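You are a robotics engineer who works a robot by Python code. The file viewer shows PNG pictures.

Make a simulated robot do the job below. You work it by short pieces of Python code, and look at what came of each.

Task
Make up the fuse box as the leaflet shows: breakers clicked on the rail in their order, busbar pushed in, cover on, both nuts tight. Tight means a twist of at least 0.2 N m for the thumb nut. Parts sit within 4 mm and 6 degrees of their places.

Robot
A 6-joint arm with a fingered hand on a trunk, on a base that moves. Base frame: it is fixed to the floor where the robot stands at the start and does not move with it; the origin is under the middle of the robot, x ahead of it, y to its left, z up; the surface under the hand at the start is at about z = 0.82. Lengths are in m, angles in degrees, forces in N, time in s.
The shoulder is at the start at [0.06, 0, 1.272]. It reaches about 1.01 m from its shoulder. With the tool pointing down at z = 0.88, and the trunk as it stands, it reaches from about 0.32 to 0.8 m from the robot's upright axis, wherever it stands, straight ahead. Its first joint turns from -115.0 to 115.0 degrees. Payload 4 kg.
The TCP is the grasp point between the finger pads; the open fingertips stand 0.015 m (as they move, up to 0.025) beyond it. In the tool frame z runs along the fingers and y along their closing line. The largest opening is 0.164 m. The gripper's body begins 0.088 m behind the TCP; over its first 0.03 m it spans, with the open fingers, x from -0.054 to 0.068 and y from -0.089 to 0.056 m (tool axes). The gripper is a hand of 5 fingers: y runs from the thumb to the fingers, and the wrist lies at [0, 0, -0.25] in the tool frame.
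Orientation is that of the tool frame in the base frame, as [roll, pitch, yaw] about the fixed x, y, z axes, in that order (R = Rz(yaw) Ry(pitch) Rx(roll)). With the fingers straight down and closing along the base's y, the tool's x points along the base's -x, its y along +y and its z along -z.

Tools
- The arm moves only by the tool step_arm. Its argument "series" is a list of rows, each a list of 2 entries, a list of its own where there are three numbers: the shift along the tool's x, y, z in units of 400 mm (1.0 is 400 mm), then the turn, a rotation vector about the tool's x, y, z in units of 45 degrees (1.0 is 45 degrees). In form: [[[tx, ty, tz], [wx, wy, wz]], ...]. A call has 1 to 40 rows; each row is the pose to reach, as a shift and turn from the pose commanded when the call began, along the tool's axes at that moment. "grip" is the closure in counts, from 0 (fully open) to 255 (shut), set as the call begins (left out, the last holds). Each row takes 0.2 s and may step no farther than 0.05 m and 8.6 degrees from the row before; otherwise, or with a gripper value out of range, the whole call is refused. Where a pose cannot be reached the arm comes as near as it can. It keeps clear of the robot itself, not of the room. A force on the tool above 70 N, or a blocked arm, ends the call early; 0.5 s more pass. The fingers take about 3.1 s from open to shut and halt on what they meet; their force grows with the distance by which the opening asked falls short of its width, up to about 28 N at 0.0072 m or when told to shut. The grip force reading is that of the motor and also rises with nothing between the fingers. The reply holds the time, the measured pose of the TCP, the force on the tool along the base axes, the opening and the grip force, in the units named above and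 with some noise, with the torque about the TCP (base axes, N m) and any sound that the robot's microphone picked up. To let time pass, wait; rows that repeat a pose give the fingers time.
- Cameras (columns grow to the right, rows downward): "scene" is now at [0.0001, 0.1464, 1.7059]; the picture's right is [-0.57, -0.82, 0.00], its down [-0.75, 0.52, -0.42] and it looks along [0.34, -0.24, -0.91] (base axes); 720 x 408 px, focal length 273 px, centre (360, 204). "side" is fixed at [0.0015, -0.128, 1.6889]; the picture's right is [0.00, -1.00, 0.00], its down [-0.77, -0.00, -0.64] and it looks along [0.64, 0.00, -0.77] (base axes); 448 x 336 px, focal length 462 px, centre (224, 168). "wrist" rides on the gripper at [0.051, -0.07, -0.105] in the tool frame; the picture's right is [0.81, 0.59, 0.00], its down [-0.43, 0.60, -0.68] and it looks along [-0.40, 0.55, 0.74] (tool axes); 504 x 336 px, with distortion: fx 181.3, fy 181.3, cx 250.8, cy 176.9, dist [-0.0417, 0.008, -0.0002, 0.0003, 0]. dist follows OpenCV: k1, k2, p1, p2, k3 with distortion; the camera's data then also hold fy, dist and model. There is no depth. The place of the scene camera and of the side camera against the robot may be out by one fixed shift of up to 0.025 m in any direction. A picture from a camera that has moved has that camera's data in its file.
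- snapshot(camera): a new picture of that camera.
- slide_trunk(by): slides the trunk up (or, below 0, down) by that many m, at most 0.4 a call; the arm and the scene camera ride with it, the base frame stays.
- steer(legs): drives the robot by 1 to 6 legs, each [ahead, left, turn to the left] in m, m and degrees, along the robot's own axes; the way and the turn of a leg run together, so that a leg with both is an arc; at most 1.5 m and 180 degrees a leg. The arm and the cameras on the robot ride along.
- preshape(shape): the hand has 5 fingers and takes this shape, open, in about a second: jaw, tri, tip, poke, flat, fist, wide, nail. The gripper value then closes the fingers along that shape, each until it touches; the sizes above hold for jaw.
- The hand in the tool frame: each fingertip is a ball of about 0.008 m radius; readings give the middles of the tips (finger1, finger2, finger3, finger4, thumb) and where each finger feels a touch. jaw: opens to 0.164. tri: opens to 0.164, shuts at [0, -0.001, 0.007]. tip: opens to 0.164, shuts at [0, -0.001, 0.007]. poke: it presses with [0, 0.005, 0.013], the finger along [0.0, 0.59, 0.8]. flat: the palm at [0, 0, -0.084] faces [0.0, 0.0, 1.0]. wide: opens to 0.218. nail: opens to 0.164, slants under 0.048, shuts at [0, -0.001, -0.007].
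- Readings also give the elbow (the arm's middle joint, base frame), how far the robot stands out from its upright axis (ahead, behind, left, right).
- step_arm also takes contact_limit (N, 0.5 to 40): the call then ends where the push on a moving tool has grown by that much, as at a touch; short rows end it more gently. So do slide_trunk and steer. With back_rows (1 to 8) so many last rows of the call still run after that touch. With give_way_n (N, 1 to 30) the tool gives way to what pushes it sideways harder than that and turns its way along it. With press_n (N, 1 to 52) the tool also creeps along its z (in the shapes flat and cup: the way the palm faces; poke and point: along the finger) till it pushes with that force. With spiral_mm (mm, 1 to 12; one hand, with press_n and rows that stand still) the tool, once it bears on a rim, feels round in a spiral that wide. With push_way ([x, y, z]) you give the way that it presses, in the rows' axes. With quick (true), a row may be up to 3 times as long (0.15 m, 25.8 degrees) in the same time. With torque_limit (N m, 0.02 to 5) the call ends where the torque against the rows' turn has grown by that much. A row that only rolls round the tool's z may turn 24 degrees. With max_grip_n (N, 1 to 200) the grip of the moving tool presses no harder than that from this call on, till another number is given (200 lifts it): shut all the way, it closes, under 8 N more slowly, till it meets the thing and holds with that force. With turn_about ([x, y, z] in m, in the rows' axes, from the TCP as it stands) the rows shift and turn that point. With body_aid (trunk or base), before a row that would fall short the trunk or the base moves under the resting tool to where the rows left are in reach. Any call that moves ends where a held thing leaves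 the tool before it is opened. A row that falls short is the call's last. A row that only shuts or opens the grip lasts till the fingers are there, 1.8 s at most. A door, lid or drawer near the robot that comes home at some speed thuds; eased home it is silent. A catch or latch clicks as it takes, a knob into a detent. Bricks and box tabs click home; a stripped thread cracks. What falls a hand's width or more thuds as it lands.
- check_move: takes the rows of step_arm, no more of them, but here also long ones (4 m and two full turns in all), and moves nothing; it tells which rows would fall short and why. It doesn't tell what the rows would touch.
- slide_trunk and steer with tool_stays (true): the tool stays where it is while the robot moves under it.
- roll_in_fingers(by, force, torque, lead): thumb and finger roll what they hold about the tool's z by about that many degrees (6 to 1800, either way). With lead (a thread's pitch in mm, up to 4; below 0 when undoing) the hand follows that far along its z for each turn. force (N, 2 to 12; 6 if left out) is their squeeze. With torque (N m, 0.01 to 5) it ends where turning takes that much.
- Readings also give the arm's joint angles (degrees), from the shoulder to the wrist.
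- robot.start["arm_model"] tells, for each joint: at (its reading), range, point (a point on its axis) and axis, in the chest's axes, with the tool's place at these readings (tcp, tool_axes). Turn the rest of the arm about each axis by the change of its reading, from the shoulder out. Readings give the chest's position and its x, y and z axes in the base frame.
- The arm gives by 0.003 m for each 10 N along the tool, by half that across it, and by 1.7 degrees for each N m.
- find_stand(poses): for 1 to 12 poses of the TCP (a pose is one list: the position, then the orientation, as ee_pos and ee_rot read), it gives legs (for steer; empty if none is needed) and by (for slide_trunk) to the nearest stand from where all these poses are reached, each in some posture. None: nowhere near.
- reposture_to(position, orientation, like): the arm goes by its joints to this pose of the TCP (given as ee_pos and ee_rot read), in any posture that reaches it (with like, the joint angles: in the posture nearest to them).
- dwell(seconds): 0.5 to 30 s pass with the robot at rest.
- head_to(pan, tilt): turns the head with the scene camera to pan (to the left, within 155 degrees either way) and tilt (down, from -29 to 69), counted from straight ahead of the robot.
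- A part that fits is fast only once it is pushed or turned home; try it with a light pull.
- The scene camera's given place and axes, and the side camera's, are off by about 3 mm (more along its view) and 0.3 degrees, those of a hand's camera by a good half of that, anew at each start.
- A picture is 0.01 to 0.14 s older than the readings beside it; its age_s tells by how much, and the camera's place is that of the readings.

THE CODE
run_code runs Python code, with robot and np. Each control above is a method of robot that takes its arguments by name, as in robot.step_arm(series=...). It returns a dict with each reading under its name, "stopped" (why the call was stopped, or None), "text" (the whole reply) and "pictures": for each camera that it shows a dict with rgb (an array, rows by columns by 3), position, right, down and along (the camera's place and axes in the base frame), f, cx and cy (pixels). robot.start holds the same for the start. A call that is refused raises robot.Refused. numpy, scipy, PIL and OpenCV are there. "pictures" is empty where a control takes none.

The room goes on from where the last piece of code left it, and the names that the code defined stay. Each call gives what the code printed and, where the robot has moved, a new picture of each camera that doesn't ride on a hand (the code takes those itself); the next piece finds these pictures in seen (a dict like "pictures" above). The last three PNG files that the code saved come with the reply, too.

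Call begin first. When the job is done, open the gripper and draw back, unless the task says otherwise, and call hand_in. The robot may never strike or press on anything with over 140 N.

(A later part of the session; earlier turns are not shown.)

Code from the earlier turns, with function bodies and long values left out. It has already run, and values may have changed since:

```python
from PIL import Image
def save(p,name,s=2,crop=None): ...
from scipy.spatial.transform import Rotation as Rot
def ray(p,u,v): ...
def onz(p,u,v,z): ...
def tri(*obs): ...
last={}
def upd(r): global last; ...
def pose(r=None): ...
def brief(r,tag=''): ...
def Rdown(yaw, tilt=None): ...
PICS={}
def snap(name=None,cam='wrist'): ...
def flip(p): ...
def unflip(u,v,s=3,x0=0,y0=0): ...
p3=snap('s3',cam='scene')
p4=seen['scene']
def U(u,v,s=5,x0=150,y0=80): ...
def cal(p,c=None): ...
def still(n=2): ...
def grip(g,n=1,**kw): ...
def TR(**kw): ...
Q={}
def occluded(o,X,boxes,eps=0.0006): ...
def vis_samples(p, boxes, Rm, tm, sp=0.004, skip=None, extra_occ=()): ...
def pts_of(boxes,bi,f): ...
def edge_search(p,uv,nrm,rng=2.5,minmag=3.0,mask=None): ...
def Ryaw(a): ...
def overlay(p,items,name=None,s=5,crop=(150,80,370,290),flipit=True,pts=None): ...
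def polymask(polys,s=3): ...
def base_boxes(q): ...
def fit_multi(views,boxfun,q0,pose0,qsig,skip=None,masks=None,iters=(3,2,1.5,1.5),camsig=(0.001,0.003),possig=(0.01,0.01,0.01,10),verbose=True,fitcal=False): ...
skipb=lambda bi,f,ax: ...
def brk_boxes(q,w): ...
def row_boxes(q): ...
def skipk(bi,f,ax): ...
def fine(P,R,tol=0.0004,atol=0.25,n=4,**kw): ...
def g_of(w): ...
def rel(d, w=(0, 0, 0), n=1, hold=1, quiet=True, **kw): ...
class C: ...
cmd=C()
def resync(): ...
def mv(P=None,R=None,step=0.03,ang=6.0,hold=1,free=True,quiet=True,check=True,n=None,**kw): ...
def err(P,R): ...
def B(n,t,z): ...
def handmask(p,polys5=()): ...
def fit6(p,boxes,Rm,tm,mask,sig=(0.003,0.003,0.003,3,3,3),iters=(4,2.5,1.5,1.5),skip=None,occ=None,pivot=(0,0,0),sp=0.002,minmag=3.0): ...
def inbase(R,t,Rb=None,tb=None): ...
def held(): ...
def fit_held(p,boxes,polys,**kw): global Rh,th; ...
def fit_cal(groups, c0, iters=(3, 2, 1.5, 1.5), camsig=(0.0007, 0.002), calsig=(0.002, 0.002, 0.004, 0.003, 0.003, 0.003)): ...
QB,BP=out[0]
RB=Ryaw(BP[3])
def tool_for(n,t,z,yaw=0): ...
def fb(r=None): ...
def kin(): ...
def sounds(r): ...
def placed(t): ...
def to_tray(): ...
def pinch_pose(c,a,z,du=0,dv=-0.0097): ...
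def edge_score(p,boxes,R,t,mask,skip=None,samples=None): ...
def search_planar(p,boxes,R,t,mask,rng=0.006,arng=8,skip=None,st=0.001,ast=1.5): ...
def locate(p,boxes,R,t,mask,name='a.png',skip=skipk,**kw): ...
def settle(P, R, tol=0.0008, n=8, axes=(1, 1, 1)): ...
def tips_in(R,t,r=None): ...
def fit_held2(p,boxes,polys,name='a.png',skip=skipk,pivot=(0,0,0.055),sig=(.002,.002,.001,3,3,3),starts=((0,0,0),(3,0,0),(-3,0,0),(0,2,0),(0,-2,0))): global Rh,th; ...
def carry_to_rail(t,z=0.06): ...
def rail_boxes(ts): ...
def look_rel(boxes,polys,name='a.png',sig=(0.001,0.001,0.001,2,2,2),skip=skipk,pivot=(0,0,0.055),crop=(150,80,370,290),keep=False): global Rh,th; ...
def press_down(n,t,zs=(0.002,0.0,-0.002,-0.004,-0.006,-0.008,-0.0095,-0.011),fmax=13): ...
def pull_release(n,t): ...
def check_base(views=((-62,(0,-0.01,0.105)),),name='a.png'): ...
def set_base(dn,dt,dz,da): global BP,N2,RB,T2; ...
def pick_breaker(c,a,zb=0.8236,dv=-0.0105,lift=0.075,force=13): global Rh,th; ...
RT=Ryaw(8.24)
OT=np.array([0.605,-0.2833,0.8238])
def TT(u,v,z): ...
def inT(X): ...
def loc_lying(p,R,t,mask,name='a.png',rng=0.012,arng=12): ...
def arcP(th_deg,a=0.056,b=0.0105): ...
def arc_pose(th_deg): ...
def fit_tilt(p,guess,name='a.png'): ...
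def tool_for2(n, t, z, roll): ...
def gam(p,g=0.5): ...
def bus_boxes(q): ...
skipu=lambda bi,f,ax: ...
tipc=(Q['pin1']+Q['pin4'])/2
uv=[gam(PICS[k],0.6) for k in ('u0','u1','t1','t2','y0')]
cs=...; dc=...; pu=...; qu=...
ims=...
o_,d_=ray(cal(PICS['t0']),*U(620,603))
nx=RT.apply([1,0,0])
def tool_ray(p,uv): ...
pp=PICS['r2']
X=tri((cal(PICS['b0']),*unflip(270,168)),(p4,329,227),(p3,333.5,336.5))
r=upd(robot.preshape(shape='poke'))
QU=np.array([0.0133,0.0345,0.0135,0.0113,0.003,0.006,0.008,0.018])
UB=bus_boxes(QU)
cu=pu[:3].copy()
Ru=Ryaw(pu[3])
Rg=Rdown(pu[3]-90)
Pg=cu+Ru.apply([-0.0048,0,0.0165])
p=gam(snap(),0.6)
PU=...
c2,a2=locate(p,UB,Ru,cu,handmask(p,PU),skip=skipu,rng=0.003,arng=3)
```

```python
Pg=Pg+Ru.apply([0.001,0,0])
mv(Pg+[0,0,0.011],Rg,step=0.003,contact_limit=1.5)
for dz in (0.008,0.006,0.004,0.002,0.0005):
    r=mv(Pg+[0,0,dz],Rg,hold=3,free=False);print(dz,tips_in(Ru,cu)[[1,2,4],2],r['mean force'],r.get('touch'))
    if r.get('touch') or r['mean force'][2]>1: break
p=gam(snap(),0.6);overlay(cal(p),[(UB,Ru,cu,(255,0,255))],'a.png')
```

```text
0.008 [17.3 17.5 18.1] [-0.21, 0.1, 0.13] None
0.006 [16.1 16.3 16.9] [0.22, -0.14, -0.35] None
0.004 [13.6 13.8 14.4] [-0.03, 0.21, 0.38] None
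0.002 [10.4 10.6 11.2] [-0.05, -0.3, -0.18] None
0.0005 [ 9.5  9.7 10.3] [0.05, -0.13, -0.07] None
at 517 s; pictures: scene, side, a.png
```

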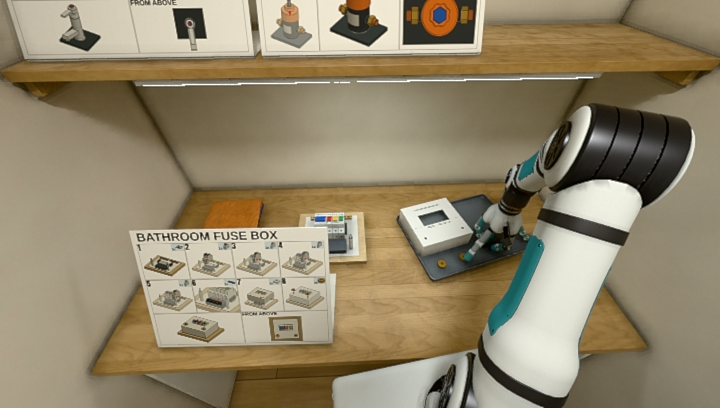

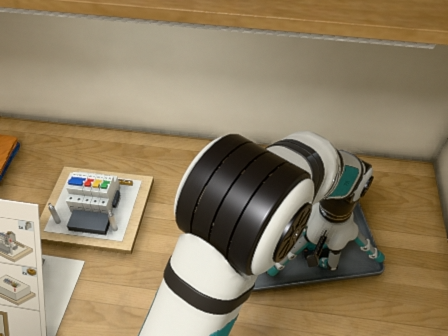

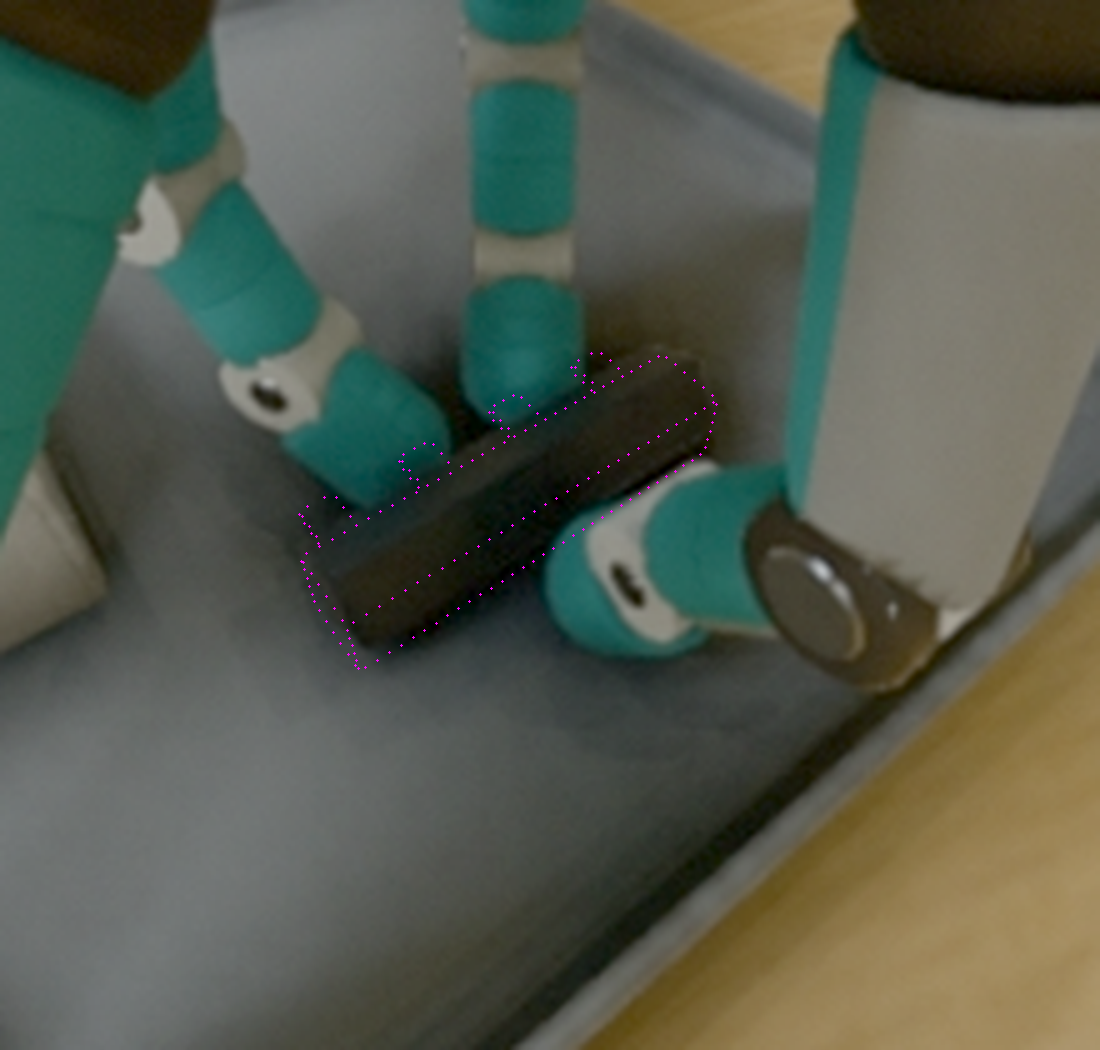

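```python
mv(Pg+[0,0,0.012],Rg,step=0.0015,free=False);mv(Pg+[0,0,0.03],Rg,step=0.005,hold=3)
p=gam(snap(),0.6);c2,a2=locate(p,UB,Ru,cu,handmask(p,PU),skip=skipu,rng=0.005,arng=6);print(inT(c2),inT(cu))
```

```text
located [ 0.4772 -0.3125  0.8235] 8.97 108
[-130.7  -10.6   -0.3] [-128.5  -10.2   -0.2]
at 520 s; pictures: scene, side, a.png
```

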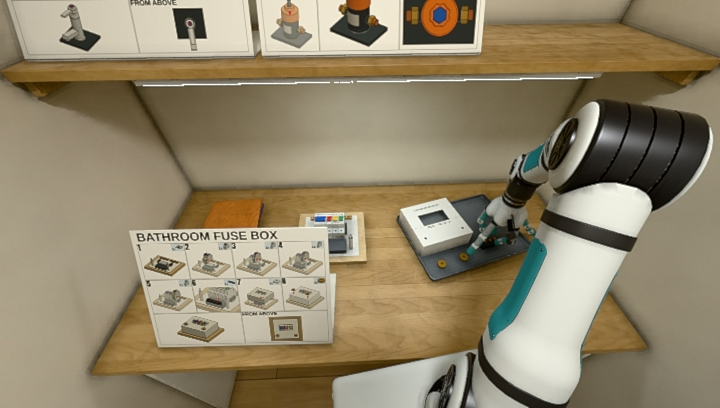

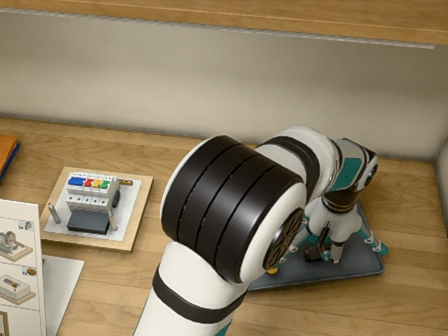

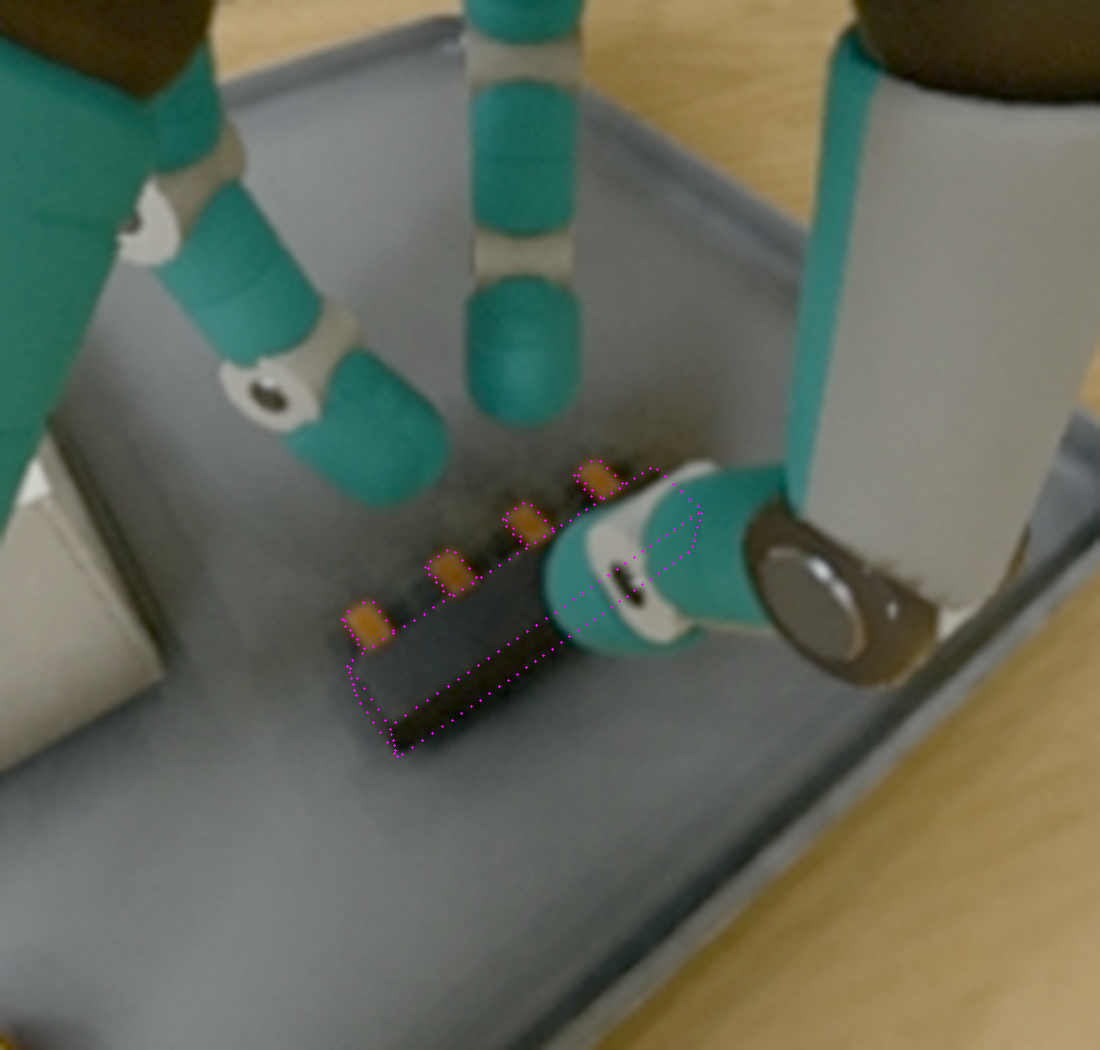

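```python
cu=(c2+cu)/2*0+c2;Ru=Ryaw(8.6);Rg=Rdown(8.6-90)
grip(g_of(0.040),2);print(last['fingertips'])
Pg=cu+Ru.apply([0.0013,0,0.0165]);Pg[2]=0.8236+0.0165
mv(Pg+[0,0,0.02],Rg,step=0.005,hold=2)
p=gam(snap(),0.6);c2,a2=locate(p,UB,Ru,cu,handmask(p,PU),None,skip=skipu,rng=0.003,arng=3);print(tips_in(Ryaw(a2),c2))
cu=(cu+c2)/2;Pg[:2]=(cu+Ru.apply([0.0013,0,0]))[:2]
mv(Pg+[0,0,0.006],Rg,step=0.003,contact_limit=1.5)
for dz in (0.003,0.001,0,-0.001,-0.002):
    r=mv(Pg+[0,0,dz],Rg,hold=3,free=False);print(dz,tips_in(Ru,cu)[[1,2,4]].ravel(),r['mean force'],r.get('touch'))
    if r.get('touch') or r['mean force'][2]>0.8: break
p=gam(snap(),0.6);overlay(cal(p),[(UB,Ru,cu,(255,0,255))],'a.png')
```

```text
[[0.1126, -0.0359, -0.0113], [0.0166, 0.0224, 0.0071], [-0.017, 0.0225, 0.0069], [-0.109, -0.0348, -0.0083], [0.0006, -0.0276, 0.0077]]
located [ 0.4775 -0.313   0.8232] 9.07 116
[[ -33.8  113.8   49.4]
 [  23.5   17.3   30.4]
 [  23.3  -16.3   30.4]
 [ -34.9 -107.8   44.8]
 [ -26.6    1.8   29.6]]
0.003 [ 23.8  17.3  12.8  23.8 -16.3  13.1 -26.3   1.4  12. ] [0.32, 0.09, -0.37] None
0.001 [ 24.2  16.7  11.7  24.2 -16.9  12.  -25.8   0.8  10.9] [0.36, 0.34, 0.0] None
0 [ 24.6  16.3   9.4  24.7 -17.3   9.7 -25.4   0.4   8.6] [-0.08, 0.05, -0.05] None
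-0.001 [ 26.2  15.5  10.6  26.1 -16.7  10.4 -24.8   0.1   8.7] [-0.22, -0.02, 1.7] [None, None, None, None, [0.0018, -0.0292, 0.0166]]
at 528 s; pictures: scene, side, a.png
```

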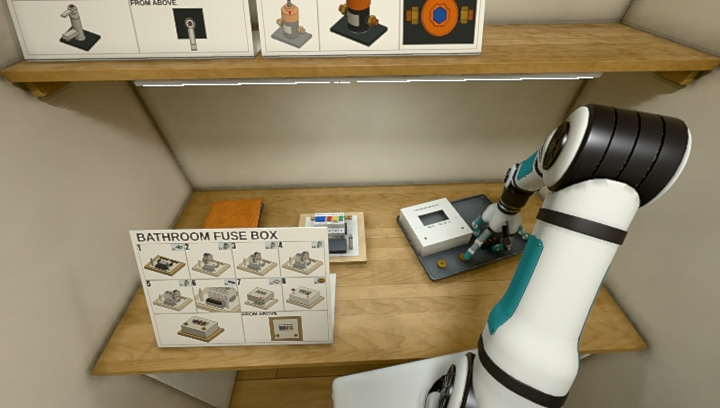

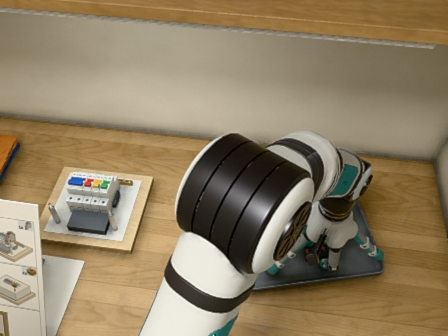

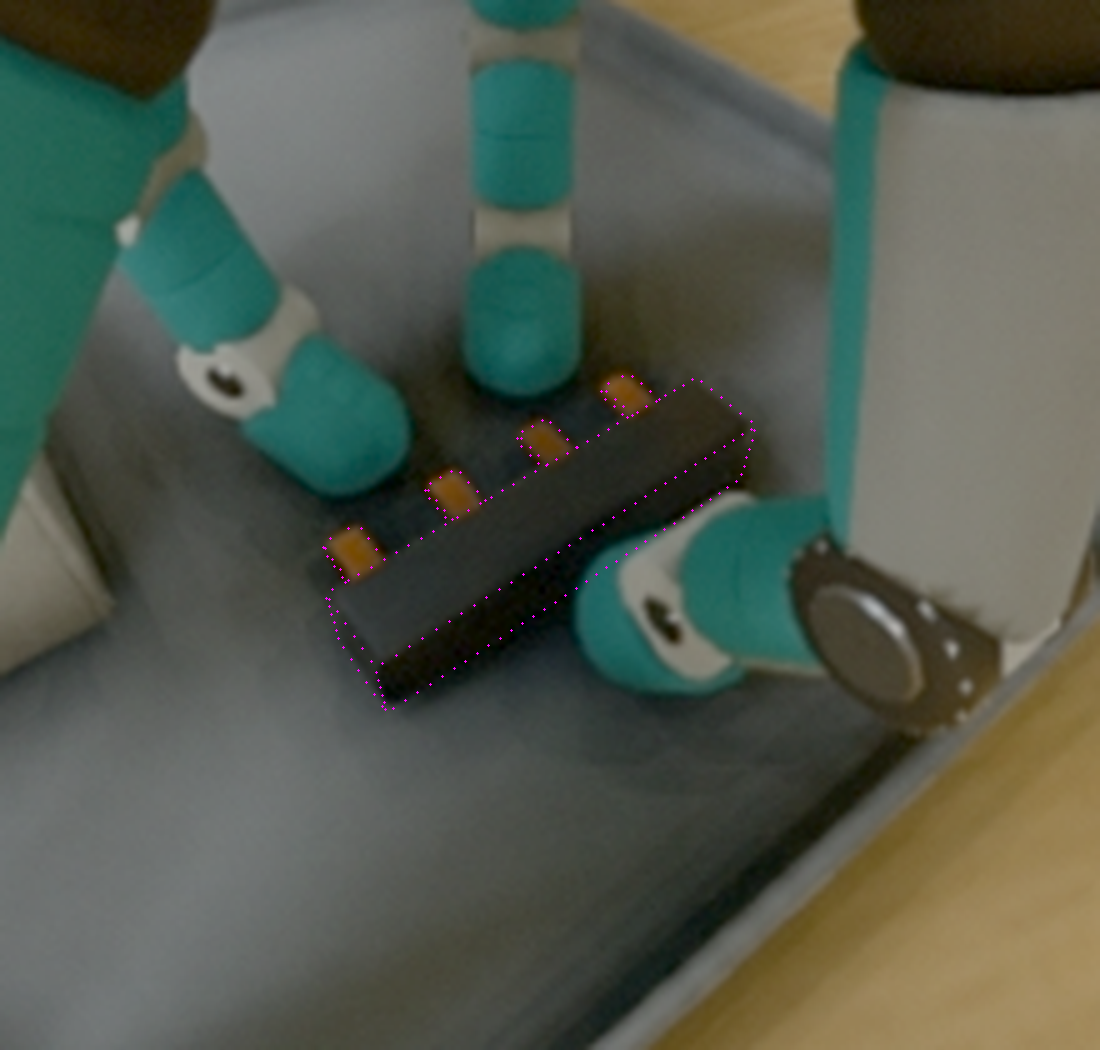

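```python
r=grip(g_of(0.019),8,max_grip_n=3.5);brief(r);print(tips_in(Ru,cu))
p=gam(snap(),0.6);overlay(cal(p),[(UB,Ru,cu,(255,0,255))],'a.png')
P,R=pose();Rh=R.inv()*Ru;th=R.inv().apply(cu-P)
r=mv(cmd.P+[0,0,0.008],step=0.002,hold=3,quiet=False,free=False)
p=gam(snap(),0.6)
PU2=[[(555,580),(610,500),(780,470),(810,50),(1300,0),(1400,700),(930,720),(780,660),(600,680)],[(-200,0),(200,60),(290,290),(430,400),(420,480),(330,490),(230,410),(140,300),(95,640),(100,760),(70,1050),(-300,1300)],[(460,0),(585,0),(585,410),(465,410)]]
R2,t2=fit_held2(p,UB,PU2,'b.png',skip=skipu,pivot=(0,0,0.007),sig=(.002,.002,.001,2,8,3),starts=((0,0,0),(0,8,0),(0,-8,0),(0,16,0)));print(tips_in(R2,t2))
```

```text
ee_pos=[0.4798, -0.3128, 0.8402] ee_rot=[179.9, -0.1, 98.6] ft_force=[0.7, 0.5, 2.2] ft_torque=[0.14, 0.02, 0.06] gripper_width=0.0252 finger_force=3.8 
    > mean force: [-0.02, -0.05, 1.84]
    > touch: [[0.1039, -0.0341, 0.0044], [0.0111, 0.0109, 0.0087], [-0.0095, 0.0127, 0.0081], -, [-0.0002, -0.0125, 0.0067]]
    > joints allow a turn about the tool's z of: [210.0, -120.0]
[[ -31.6  102.4   19.7]
 [  18.7   11.    11.6]
 [  19.6  -13.6   10.1]
 [ -29.1 -100.1   18. ]
 [ -16.6   -0.7   10.6]]
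 ee_pos=[0.4792, -0.3121, 0.847] ee_rot=[179.9, 0.1, 98.5] ft_force=[0.2, 0.2, 0.1] ft_torque=[0.04, -0.02, -0.03] gripper_width=0.0234 finger_force=3.0 
    > mean force: [0.23, -0.12, -0.45]
    > touch: [-, [0.0125, 0.0122, 0.0143], [-0.0077, 0.0134, 0.0138], -, [0.0007, -0.0111, 0.0082]]
    > joints allow a turn about the tool's z of: [210.0, -120.0]
score 3.31 th [ 1.5 -3.3 17.2] world euler [ 0.32 -3.77  8.51]
[[ -27.6  100.1   19.7]
 [  18.7    9.3    9.3]
 [  19.   -12.9   10.6]
 [ -28.7 -102.6   21.2]
 [ -13.6   -2.3   11.4]]
at 532 s; pictures: scene, side, a.png, b.png
```

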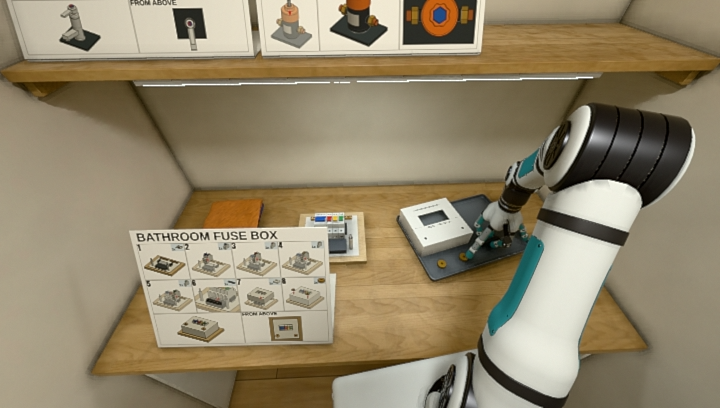

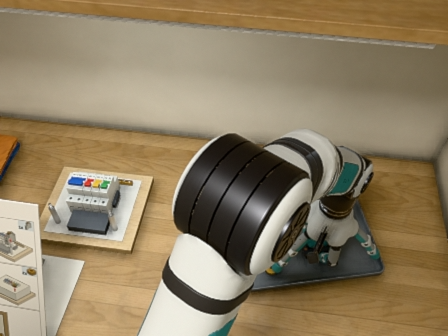

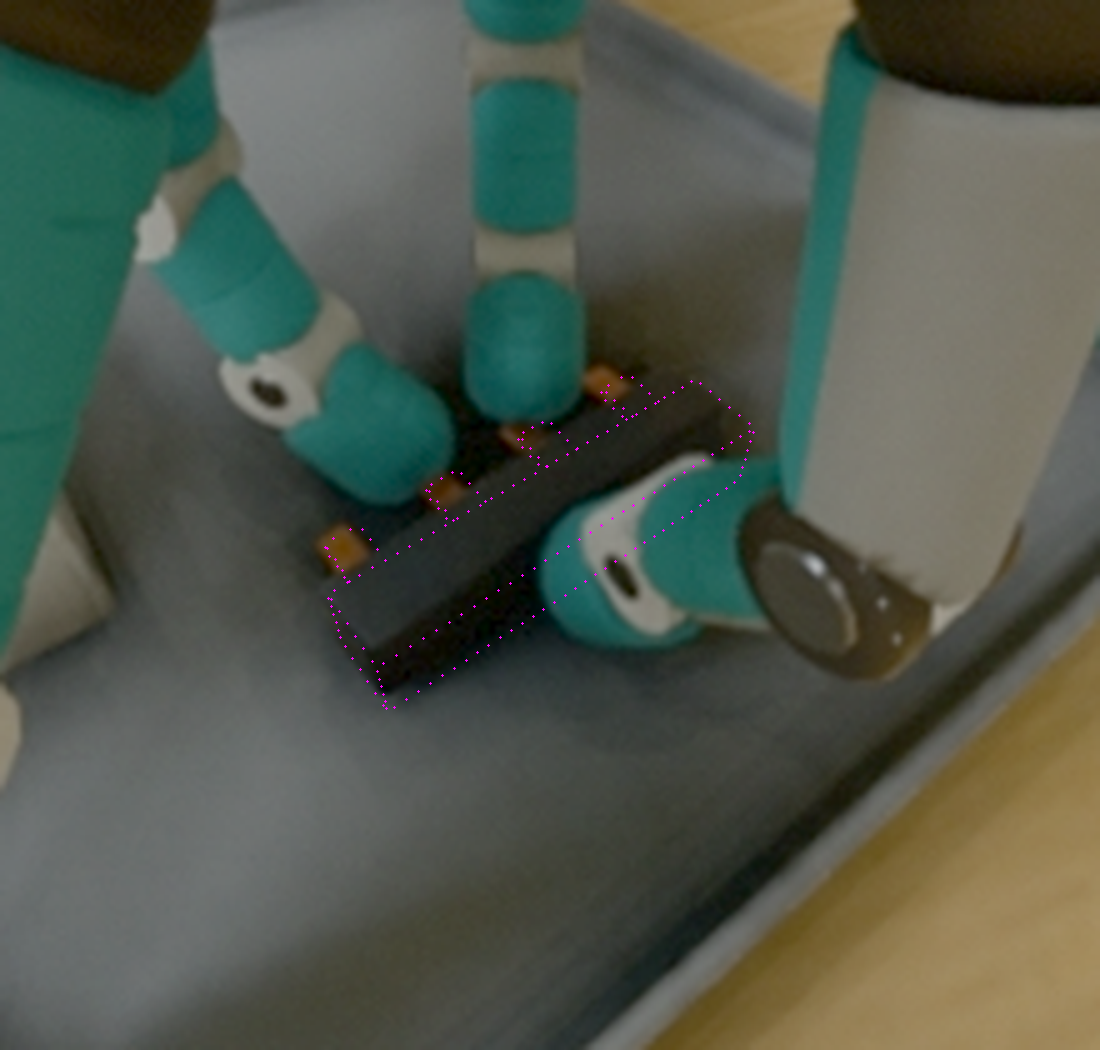

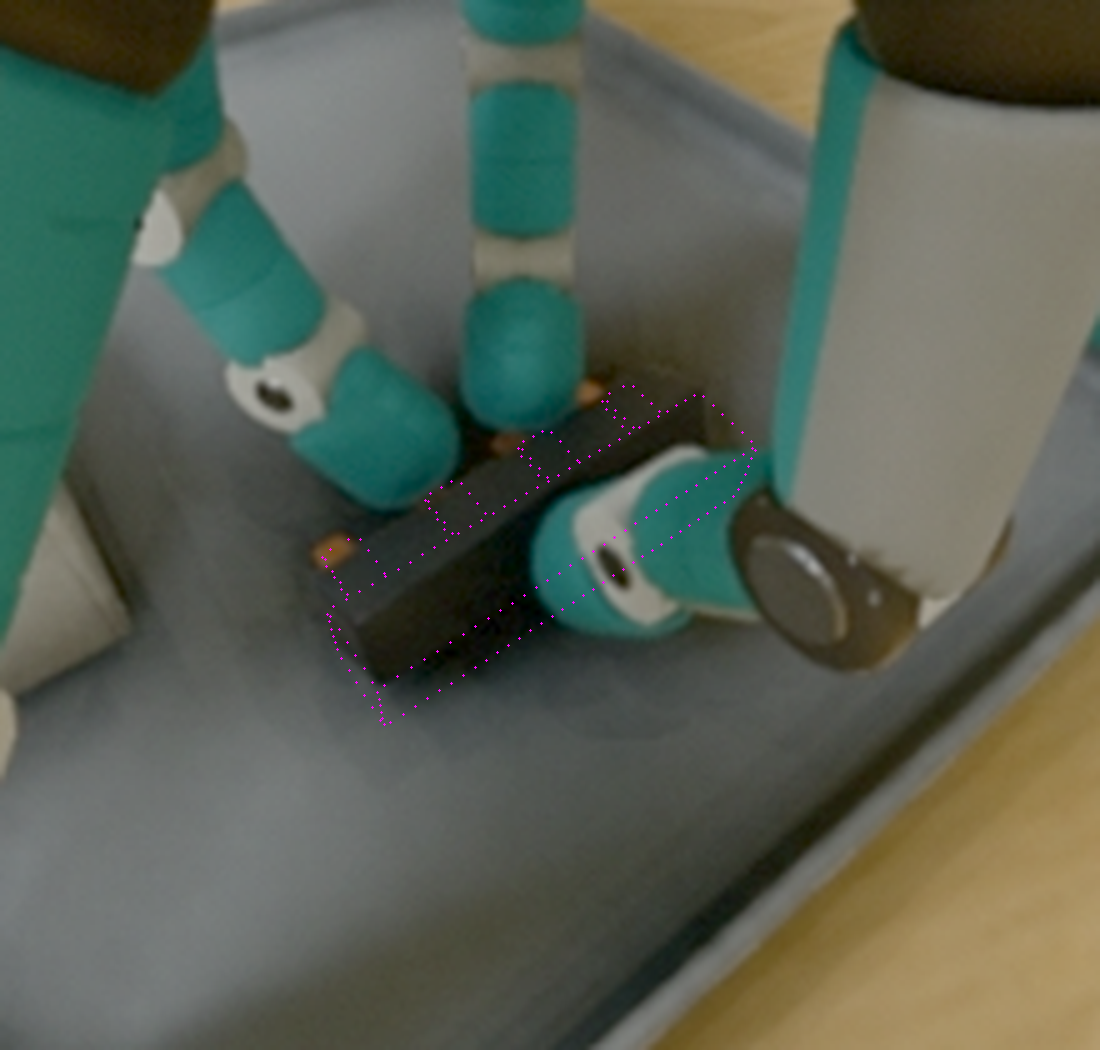

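```python
r=mv(cmd.P+RT.apply([0,-0.045,0]),step=0.005,hold=2,quiet=False,free=False)
r=mv(cmd.P+[0,0,-0.005],step=0.002,hold=2,quiet=False,free=False)
r=grip(g_of(0.042),4);brief(r)
mv(cmd.P+[0,0,0.028],step=0.003,hold=3)
cu=cu+RT.apply([0.002,-0.045,0])
p=gam(snap(),0.6);cu,au=locate(p,UB,Ru,cu,handmask(p,PU),skip=skipu,rng=0.006,arng=9);print(inT(cu))
```

```text
ee_pos=[0.484, -0.3559, 0.8473] ee_rot=[179.9, 0.0, 98.5] ft_force=[0.0, -0.2, 0.3] ft_torque=[-0.03, 0.02, 0.04] gripper_width=0.0234 finger_force=3.2 
    > mean force: [-0.3, -0.05, -0.62]
    > touch: [-, [0.0124, 0.0126, 0.0149], [-0.0081, 0.0146, 0.0145], -, [0.0012, -0.0108, 0.0079]]
    > joints allow a turn about the tool's z of: [220.0, -120.0]
 ee_pos=[0.4846, -0.3564, 0.842] ee_rot=[179.9, 0.1, 98.5] ft_force=[-0.2, -0.3, -0.2] ft_torque=[-0.01, 0.04, 0.01] gripper_width=0.0226 finger_force=2.8 
    > mean force: [-0.14, 0.06, 0.31]
    > touch: [-, [0.0126, 0.0124, 0.0156], [-0.0092, 0.013, 0.0143], -, [0.0004, -0.0109, 0.0079]]
    > joints allow a turn about the tool's z of: [220.0, -120.0]
 ee_pos=[0.4846, -0.3563, 0.842] ee_rot=[179.9, 0.1, 98.5] ft_force=[1.0, -1.0, 0.5] ft_torque=[0.02, 0.02, -0.02] gripper_width=0.0407 finger_force=0.0 
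    > mean force: [-0.06, -0.16, 0.06]
    > joints allow a turn about the tool's z of: [220.0, -120.0]
located [ 0.4866 -0.3552  0.8233] 12.87 109
[-127.5  -54.2   -0.5]
at 540 s; pictures: scene, side, a.png
```

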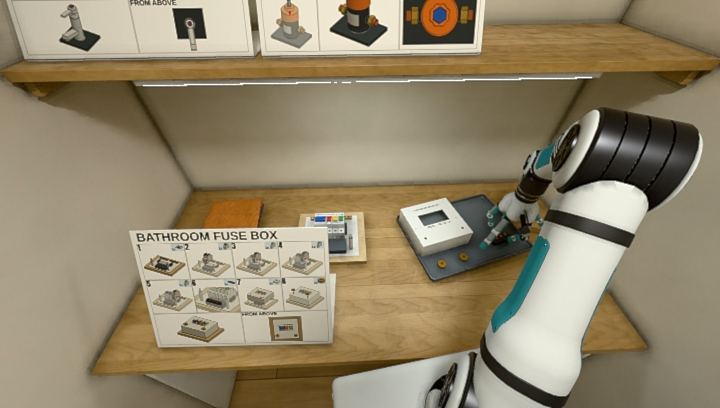

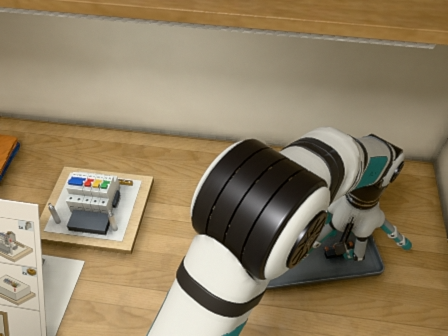

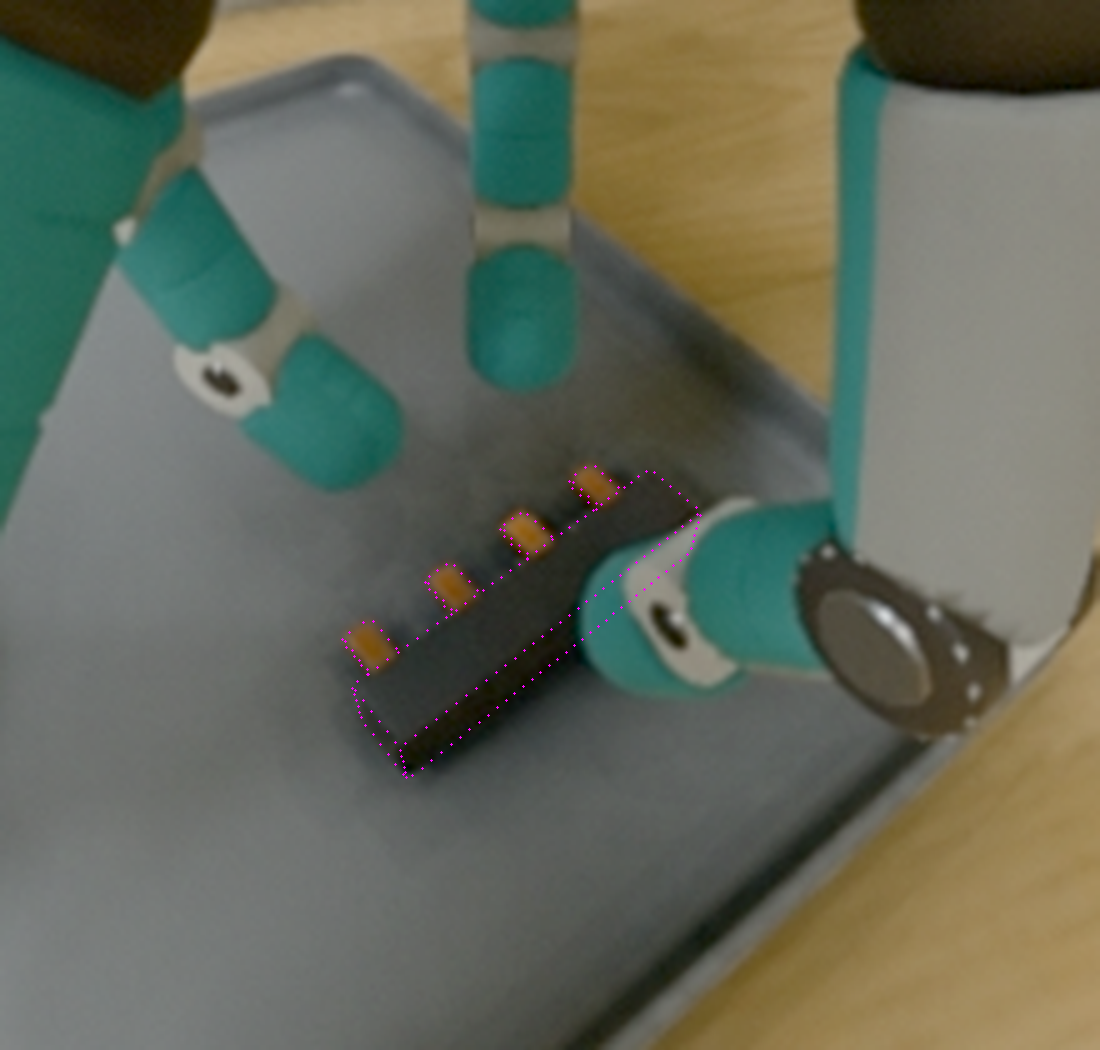

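```python
import inspect
print(last['text'])
print(UB)
p=snap('w0','wrist')
```

```text
clock: 540.3
ee_pos: [0.4855, -0.3569, 0.8689]
ee_rot: [179.9, 0.1, 98.5]
ft_force: [-0.2, -0.2, -0.3]
mean force: [-0.31, 0.01, 0.01]
ft_torque: [0.0, -0.02, -0.03]
gripper_width: 0.0407
finger_force: 0.2
shape: tri
fingertips: [[0.1123, -0.0357, -0.0118], [0.0171, 0.0236, 0.0079], [-0.0166, 0.0226, 0.007], [-0.1122, -0.0369, -0.0112], [-0.0005, -0.028, 0.0074]]
joint angles: [40.1, 31.8, 0.0, 98.4, 0.2, 49.5, -48.7]
elbow: [0.2307, -0.141, 1.3521]
joints allow a turn about the tool's z of: [220.0, -120.0]
trunk travel left (down, up): [-0.601, 0.389]
robot x, y, heading: [0.0011, 0.0008, -0.2]
stands out: [0.552, 0.308, 0.308, 0.486]
chest position: [0.0017, -0.0008, 1.0726]
chest axes: [[1.0, 0.0, -0.0012], [0.0, 1.0, 0.0005], [0.0012, -0.0005, 1.0]]
head pan, tilt: [-10.0, 44.9]
[((np.float64(-0.0133), np.float64(-0.0345), 0), (0, np.float64(0.0345), np.float64(0.0135))), ((0, np.float64(-0.029999999999999995), np.float64(0.006)), (np.float64(0.0113), np.float64(-0.023999999999999997), np.float64(0.008))), ((0, np.float64(-0.012), np.float64(0.006)), (np.float64(0.0113), np.float64(-0.005999999999999999), np.float64(0.008))), ((0, np.float64(0.005999999999999999), np.float64(0.006)), (np.float64(0.0113), np.float64(0.012), np.float64(0.008))), ((0, np.float64(0.023999999999999997), np.float64(0.006)), (np.float64(0.0113), np.float64(0.029999999999999995), np.float64(0.008)))]
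at 540 s; pictures: none, as the robot has not moved
```

```python
Ru=Ryaw(au)
print(cu,au,pose()[0],pose()[1].as_euler('xyz',degrees=True))
overlay(cal(p),[(UB,Ru,np.array(cu),(255,0,255))],'a.png')
save(flip(p['rgb']) if False else p['rgb'][::-1,::-1],'b.png',2)
ps=snap('s0','scene'); save(ps['rgb'],'c.png',2)
print(tips_in(Ru,np.array(cu)))
```

```text
[ 0.4866 -0.3552  0.8233] 12.86528129281076 [ 0.4855 -0.3569  0.8689] [179.9   0.1  98.5]
[[ -28.5  113.3   57.1]
 [  23.4   13.8   37.7]
 [  19.8  -19.7   38.7]
 [ -46.8 -110.5   56.9]
 [ -29.4    0.2   38.2]]
at 540 s; pictures: a.png, b.png, c.png
```

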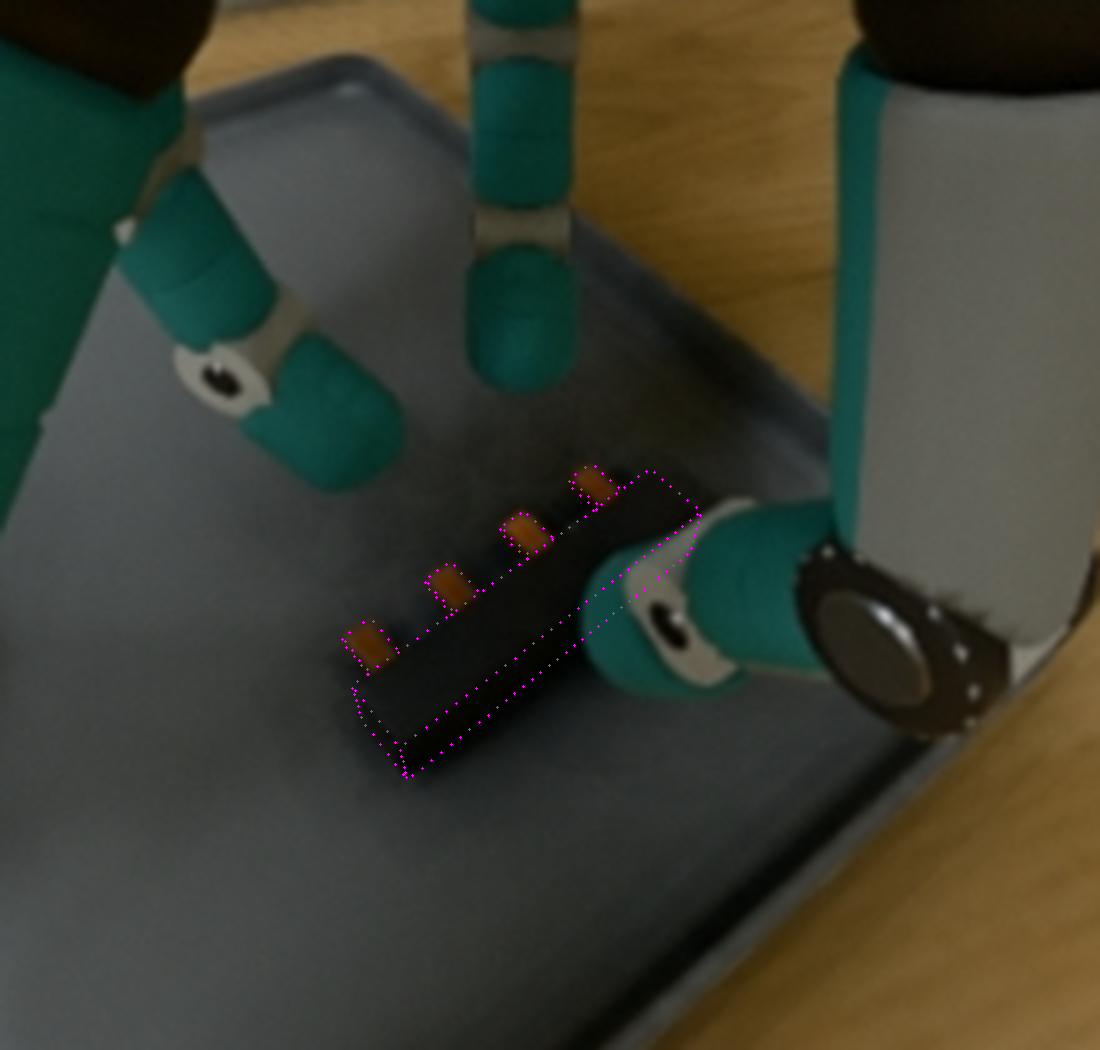

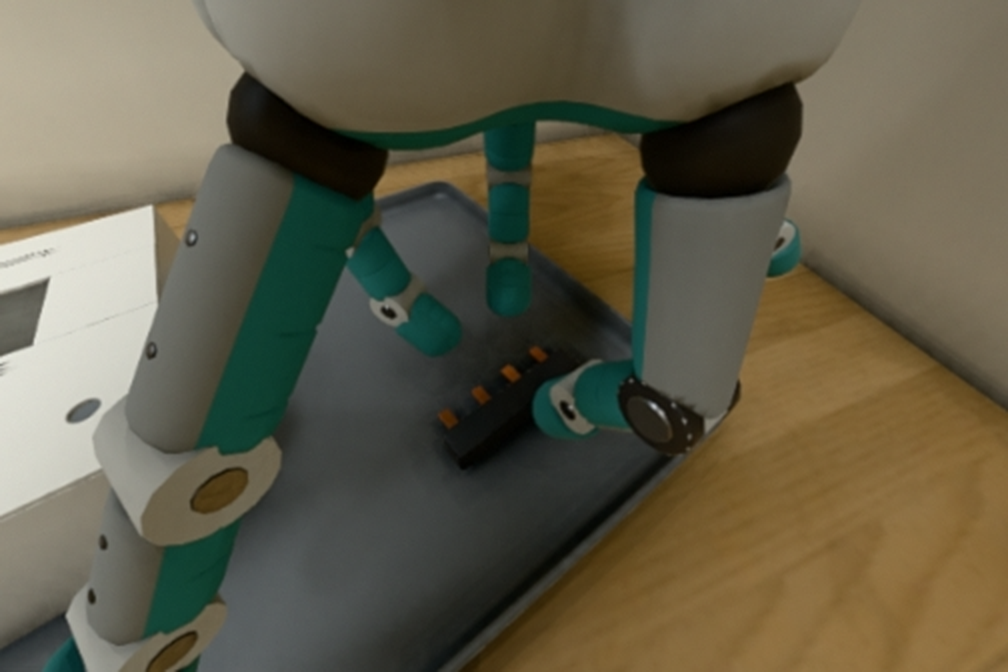

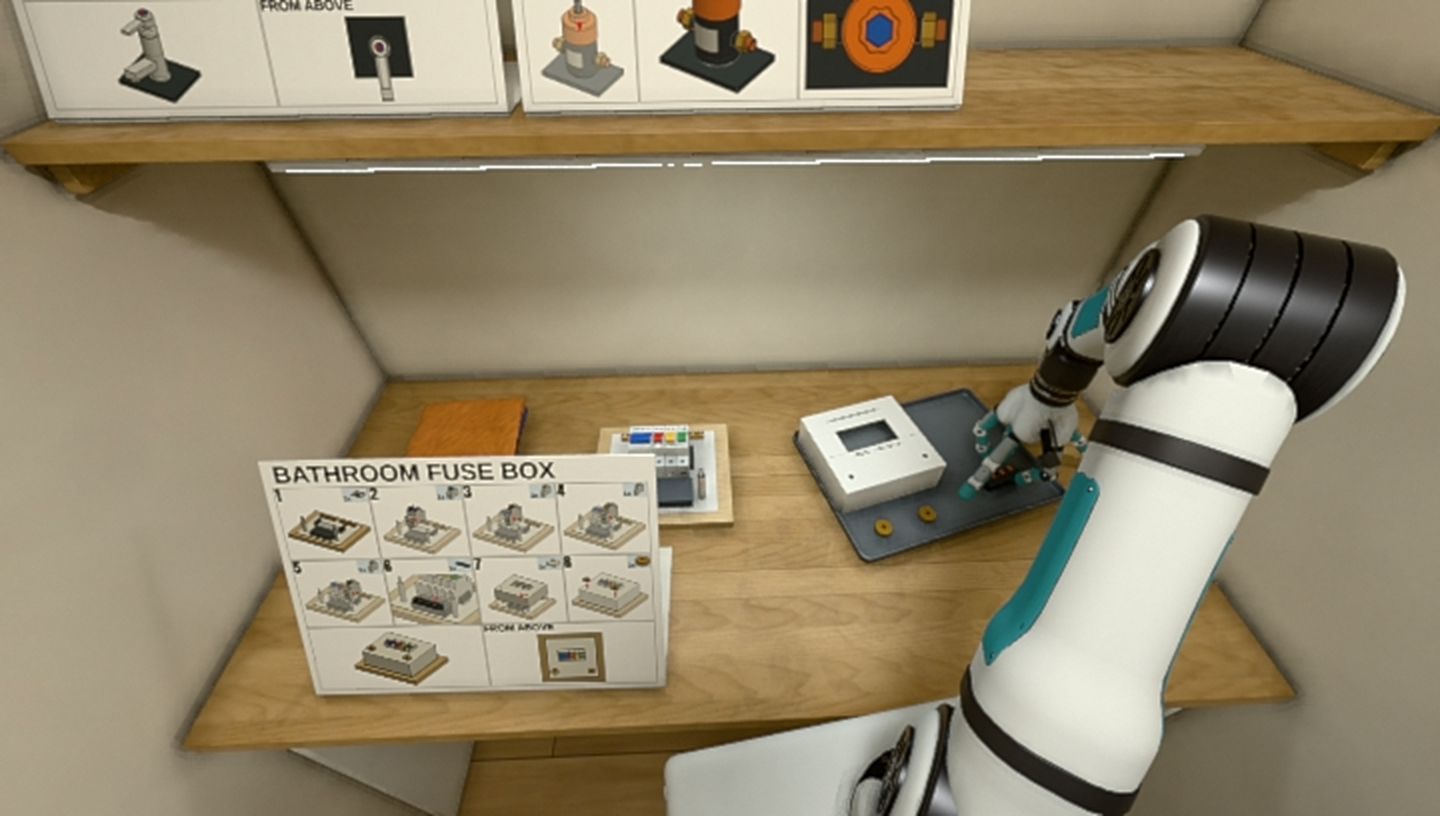

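```python
cu=np.array(cu);Rg=Rdown(au-90)
# tilt 1.5 deg so pin side is lower
Rg=Rot.from_rotvec(Ru.apply([0,1,0])*np.radians(1.0))*Rg
Pg=cu+Ru.apply([0.0013,0,0]);Pg[2]=0.852
mv(Pg+[0,0,0.01],Rg,step=0.01,hold=2)
mv(Pg,Rg,step=0.005,hold=3)
print(tips_in(Ru,cu));p=snap()
cu2,au2=locate(p,UB,Ru,cu,handmask(p,PU),'a.png',skip=skipu,rng=0.004,arng=3)
print(tips_in(Ryaw(au2),cu2))
```

```text
[[ -34.5  111.8   41. ]
 [  24.9   16.8   20.8]
 [  24.   -16.9   21.8]
 [ -34.8 -112.7   41.2]
 [ -26.6   -1.    22.1]]
located [ 0.4867 -0.3553  0.8231] 12.39 112
[[ -35.5  111.7   41.2]
 [  24.7   17.1   21. ]
 [  24.1  -16.6   22. ]
 [ -34.  -112.8   41.4]
 [ -26.7   -1.1   22.3]]
at 542 s; pictures: scene, side, a.png
```

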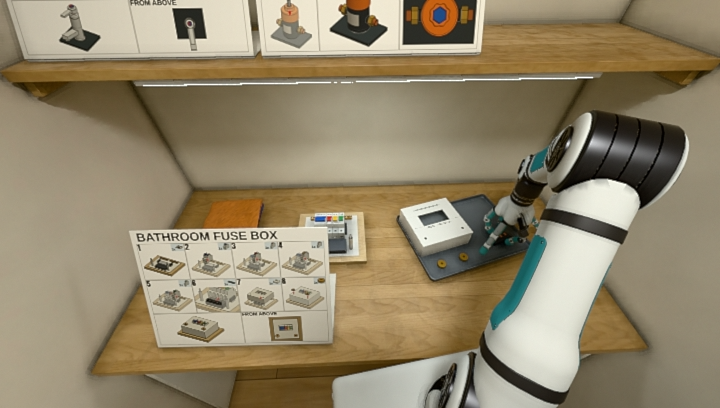

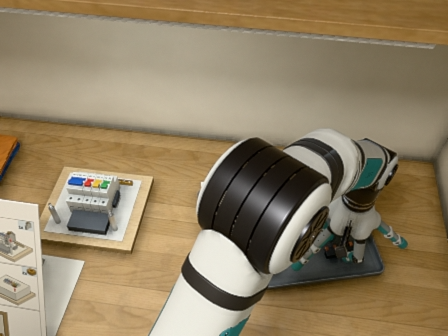

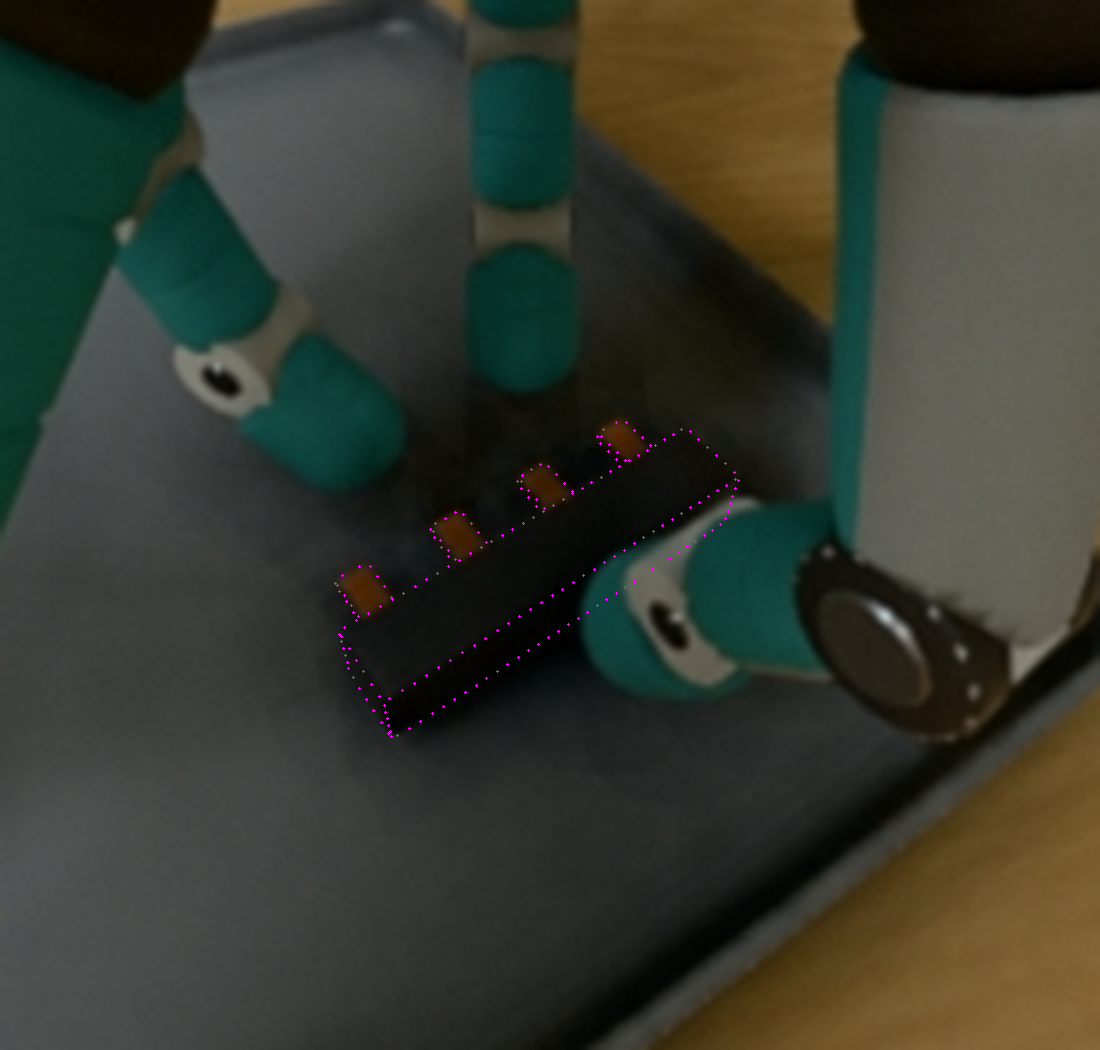

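```python
Rg=Rot.from_rotvec(Ru.apply([1,0,0])*np.radians(0.8))*Rg
mv(Pg+[0,0,-0.008],Rg,step=0.003,hold=2)
print(tips_in(Ru,cu),last['ft_force'])
r=mv(Pg+[0,0,-0.017],Rg,step=0.001,hold=2,contact_limit=2.0,free=False)
r=upd(robot.step_arm(series=still(3)));print(r['text'])
print(tips_in(Ru,cu));p=snap();overlay(cal(p),[(UB,Ru,cu,(255,0,255))],'a.png')
```

```text
[[ -35.4  111.4   35.1]
 [  23.9   16.9   12.5]
 [  23.1  -16.8   12.8]
 [ -35.7 -113.    30.2]
 [ -27.6   -0.9   13.6]] [0.8, -0.1, 0.8]
 ee_pos=[0.488, -0.355, 0.841] ee_rot=[-179.1, -1.1, 103.1] ft_force=[0.2, 1.2, 0.1] ft_torque=[0.0, -0.03, 0.04] gripper_width=0.0412 finger_force=0.1 STOP:stopped in row 6: the force on the tool changed by as much as was asked; the commanded pose now lies on the row's line, as far along as the tool got
    > joints allow a turn about the tool's z of: [220.0, -120.0]
    > stopped in row 6: the force on the tool changed by as much as was asked; the commanded pose now lies on the row's line, as far along as the tool got
clock: 545.6
ee_pos: [0.488, -0.3549, 0.8398]
ee_rot: [-179.1, -1.1, 103.1]
ft_force: [-0.4, -0.2, 1.0]
mean force: [-0.03, -0.29, -0.11]
ft_torque: [0.01, 0.0, 0.03]
gripper_width: 0.0412
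finger_force: 0.1
shape: tri
fingertips: [[0.1123, -0.0357, -0.0118], [0.0171, 0.0236, 0.0079], [-0.0166, 0.0226, 0.007], [-0.1122, -0.0369, -0.0112], [-0.0005, -0.028, 0.0074]]
joint angles: [39.6, 35.5, 0.0, 97.2, -0.2, 48.6, -52.6]
elbow: [0.2427, -0.1517, 1.3335]
joints allow a turn about the tool's z of: [220.0, -120.0]
trunk travel left (down, up): [-0.601, 0.389]
robot x, y, heading: [0.0011, 0.0008, -0.2]
stands out: [0.557, 0.308, 0.308, 0.485]
chest position: [0.0018, -0.0009, 1.0726]
chest axes: [[1.0, 0.0, -0.0013], [0.0, 1.0, 0.0005], [0.0013, -0.0005, 1.0]]
head pan, tilt: [-10.0, 44.9]
[[ -34.5  111.8   31. ]
 [  24.8   17.3    8.6]
 [  24.   -16.4    8.8]
 [ -34.8 -112.6   26.1]
 [ -26.7   -0.5    9.5]]
at 546 s; pictures: scene, side, a.png
```

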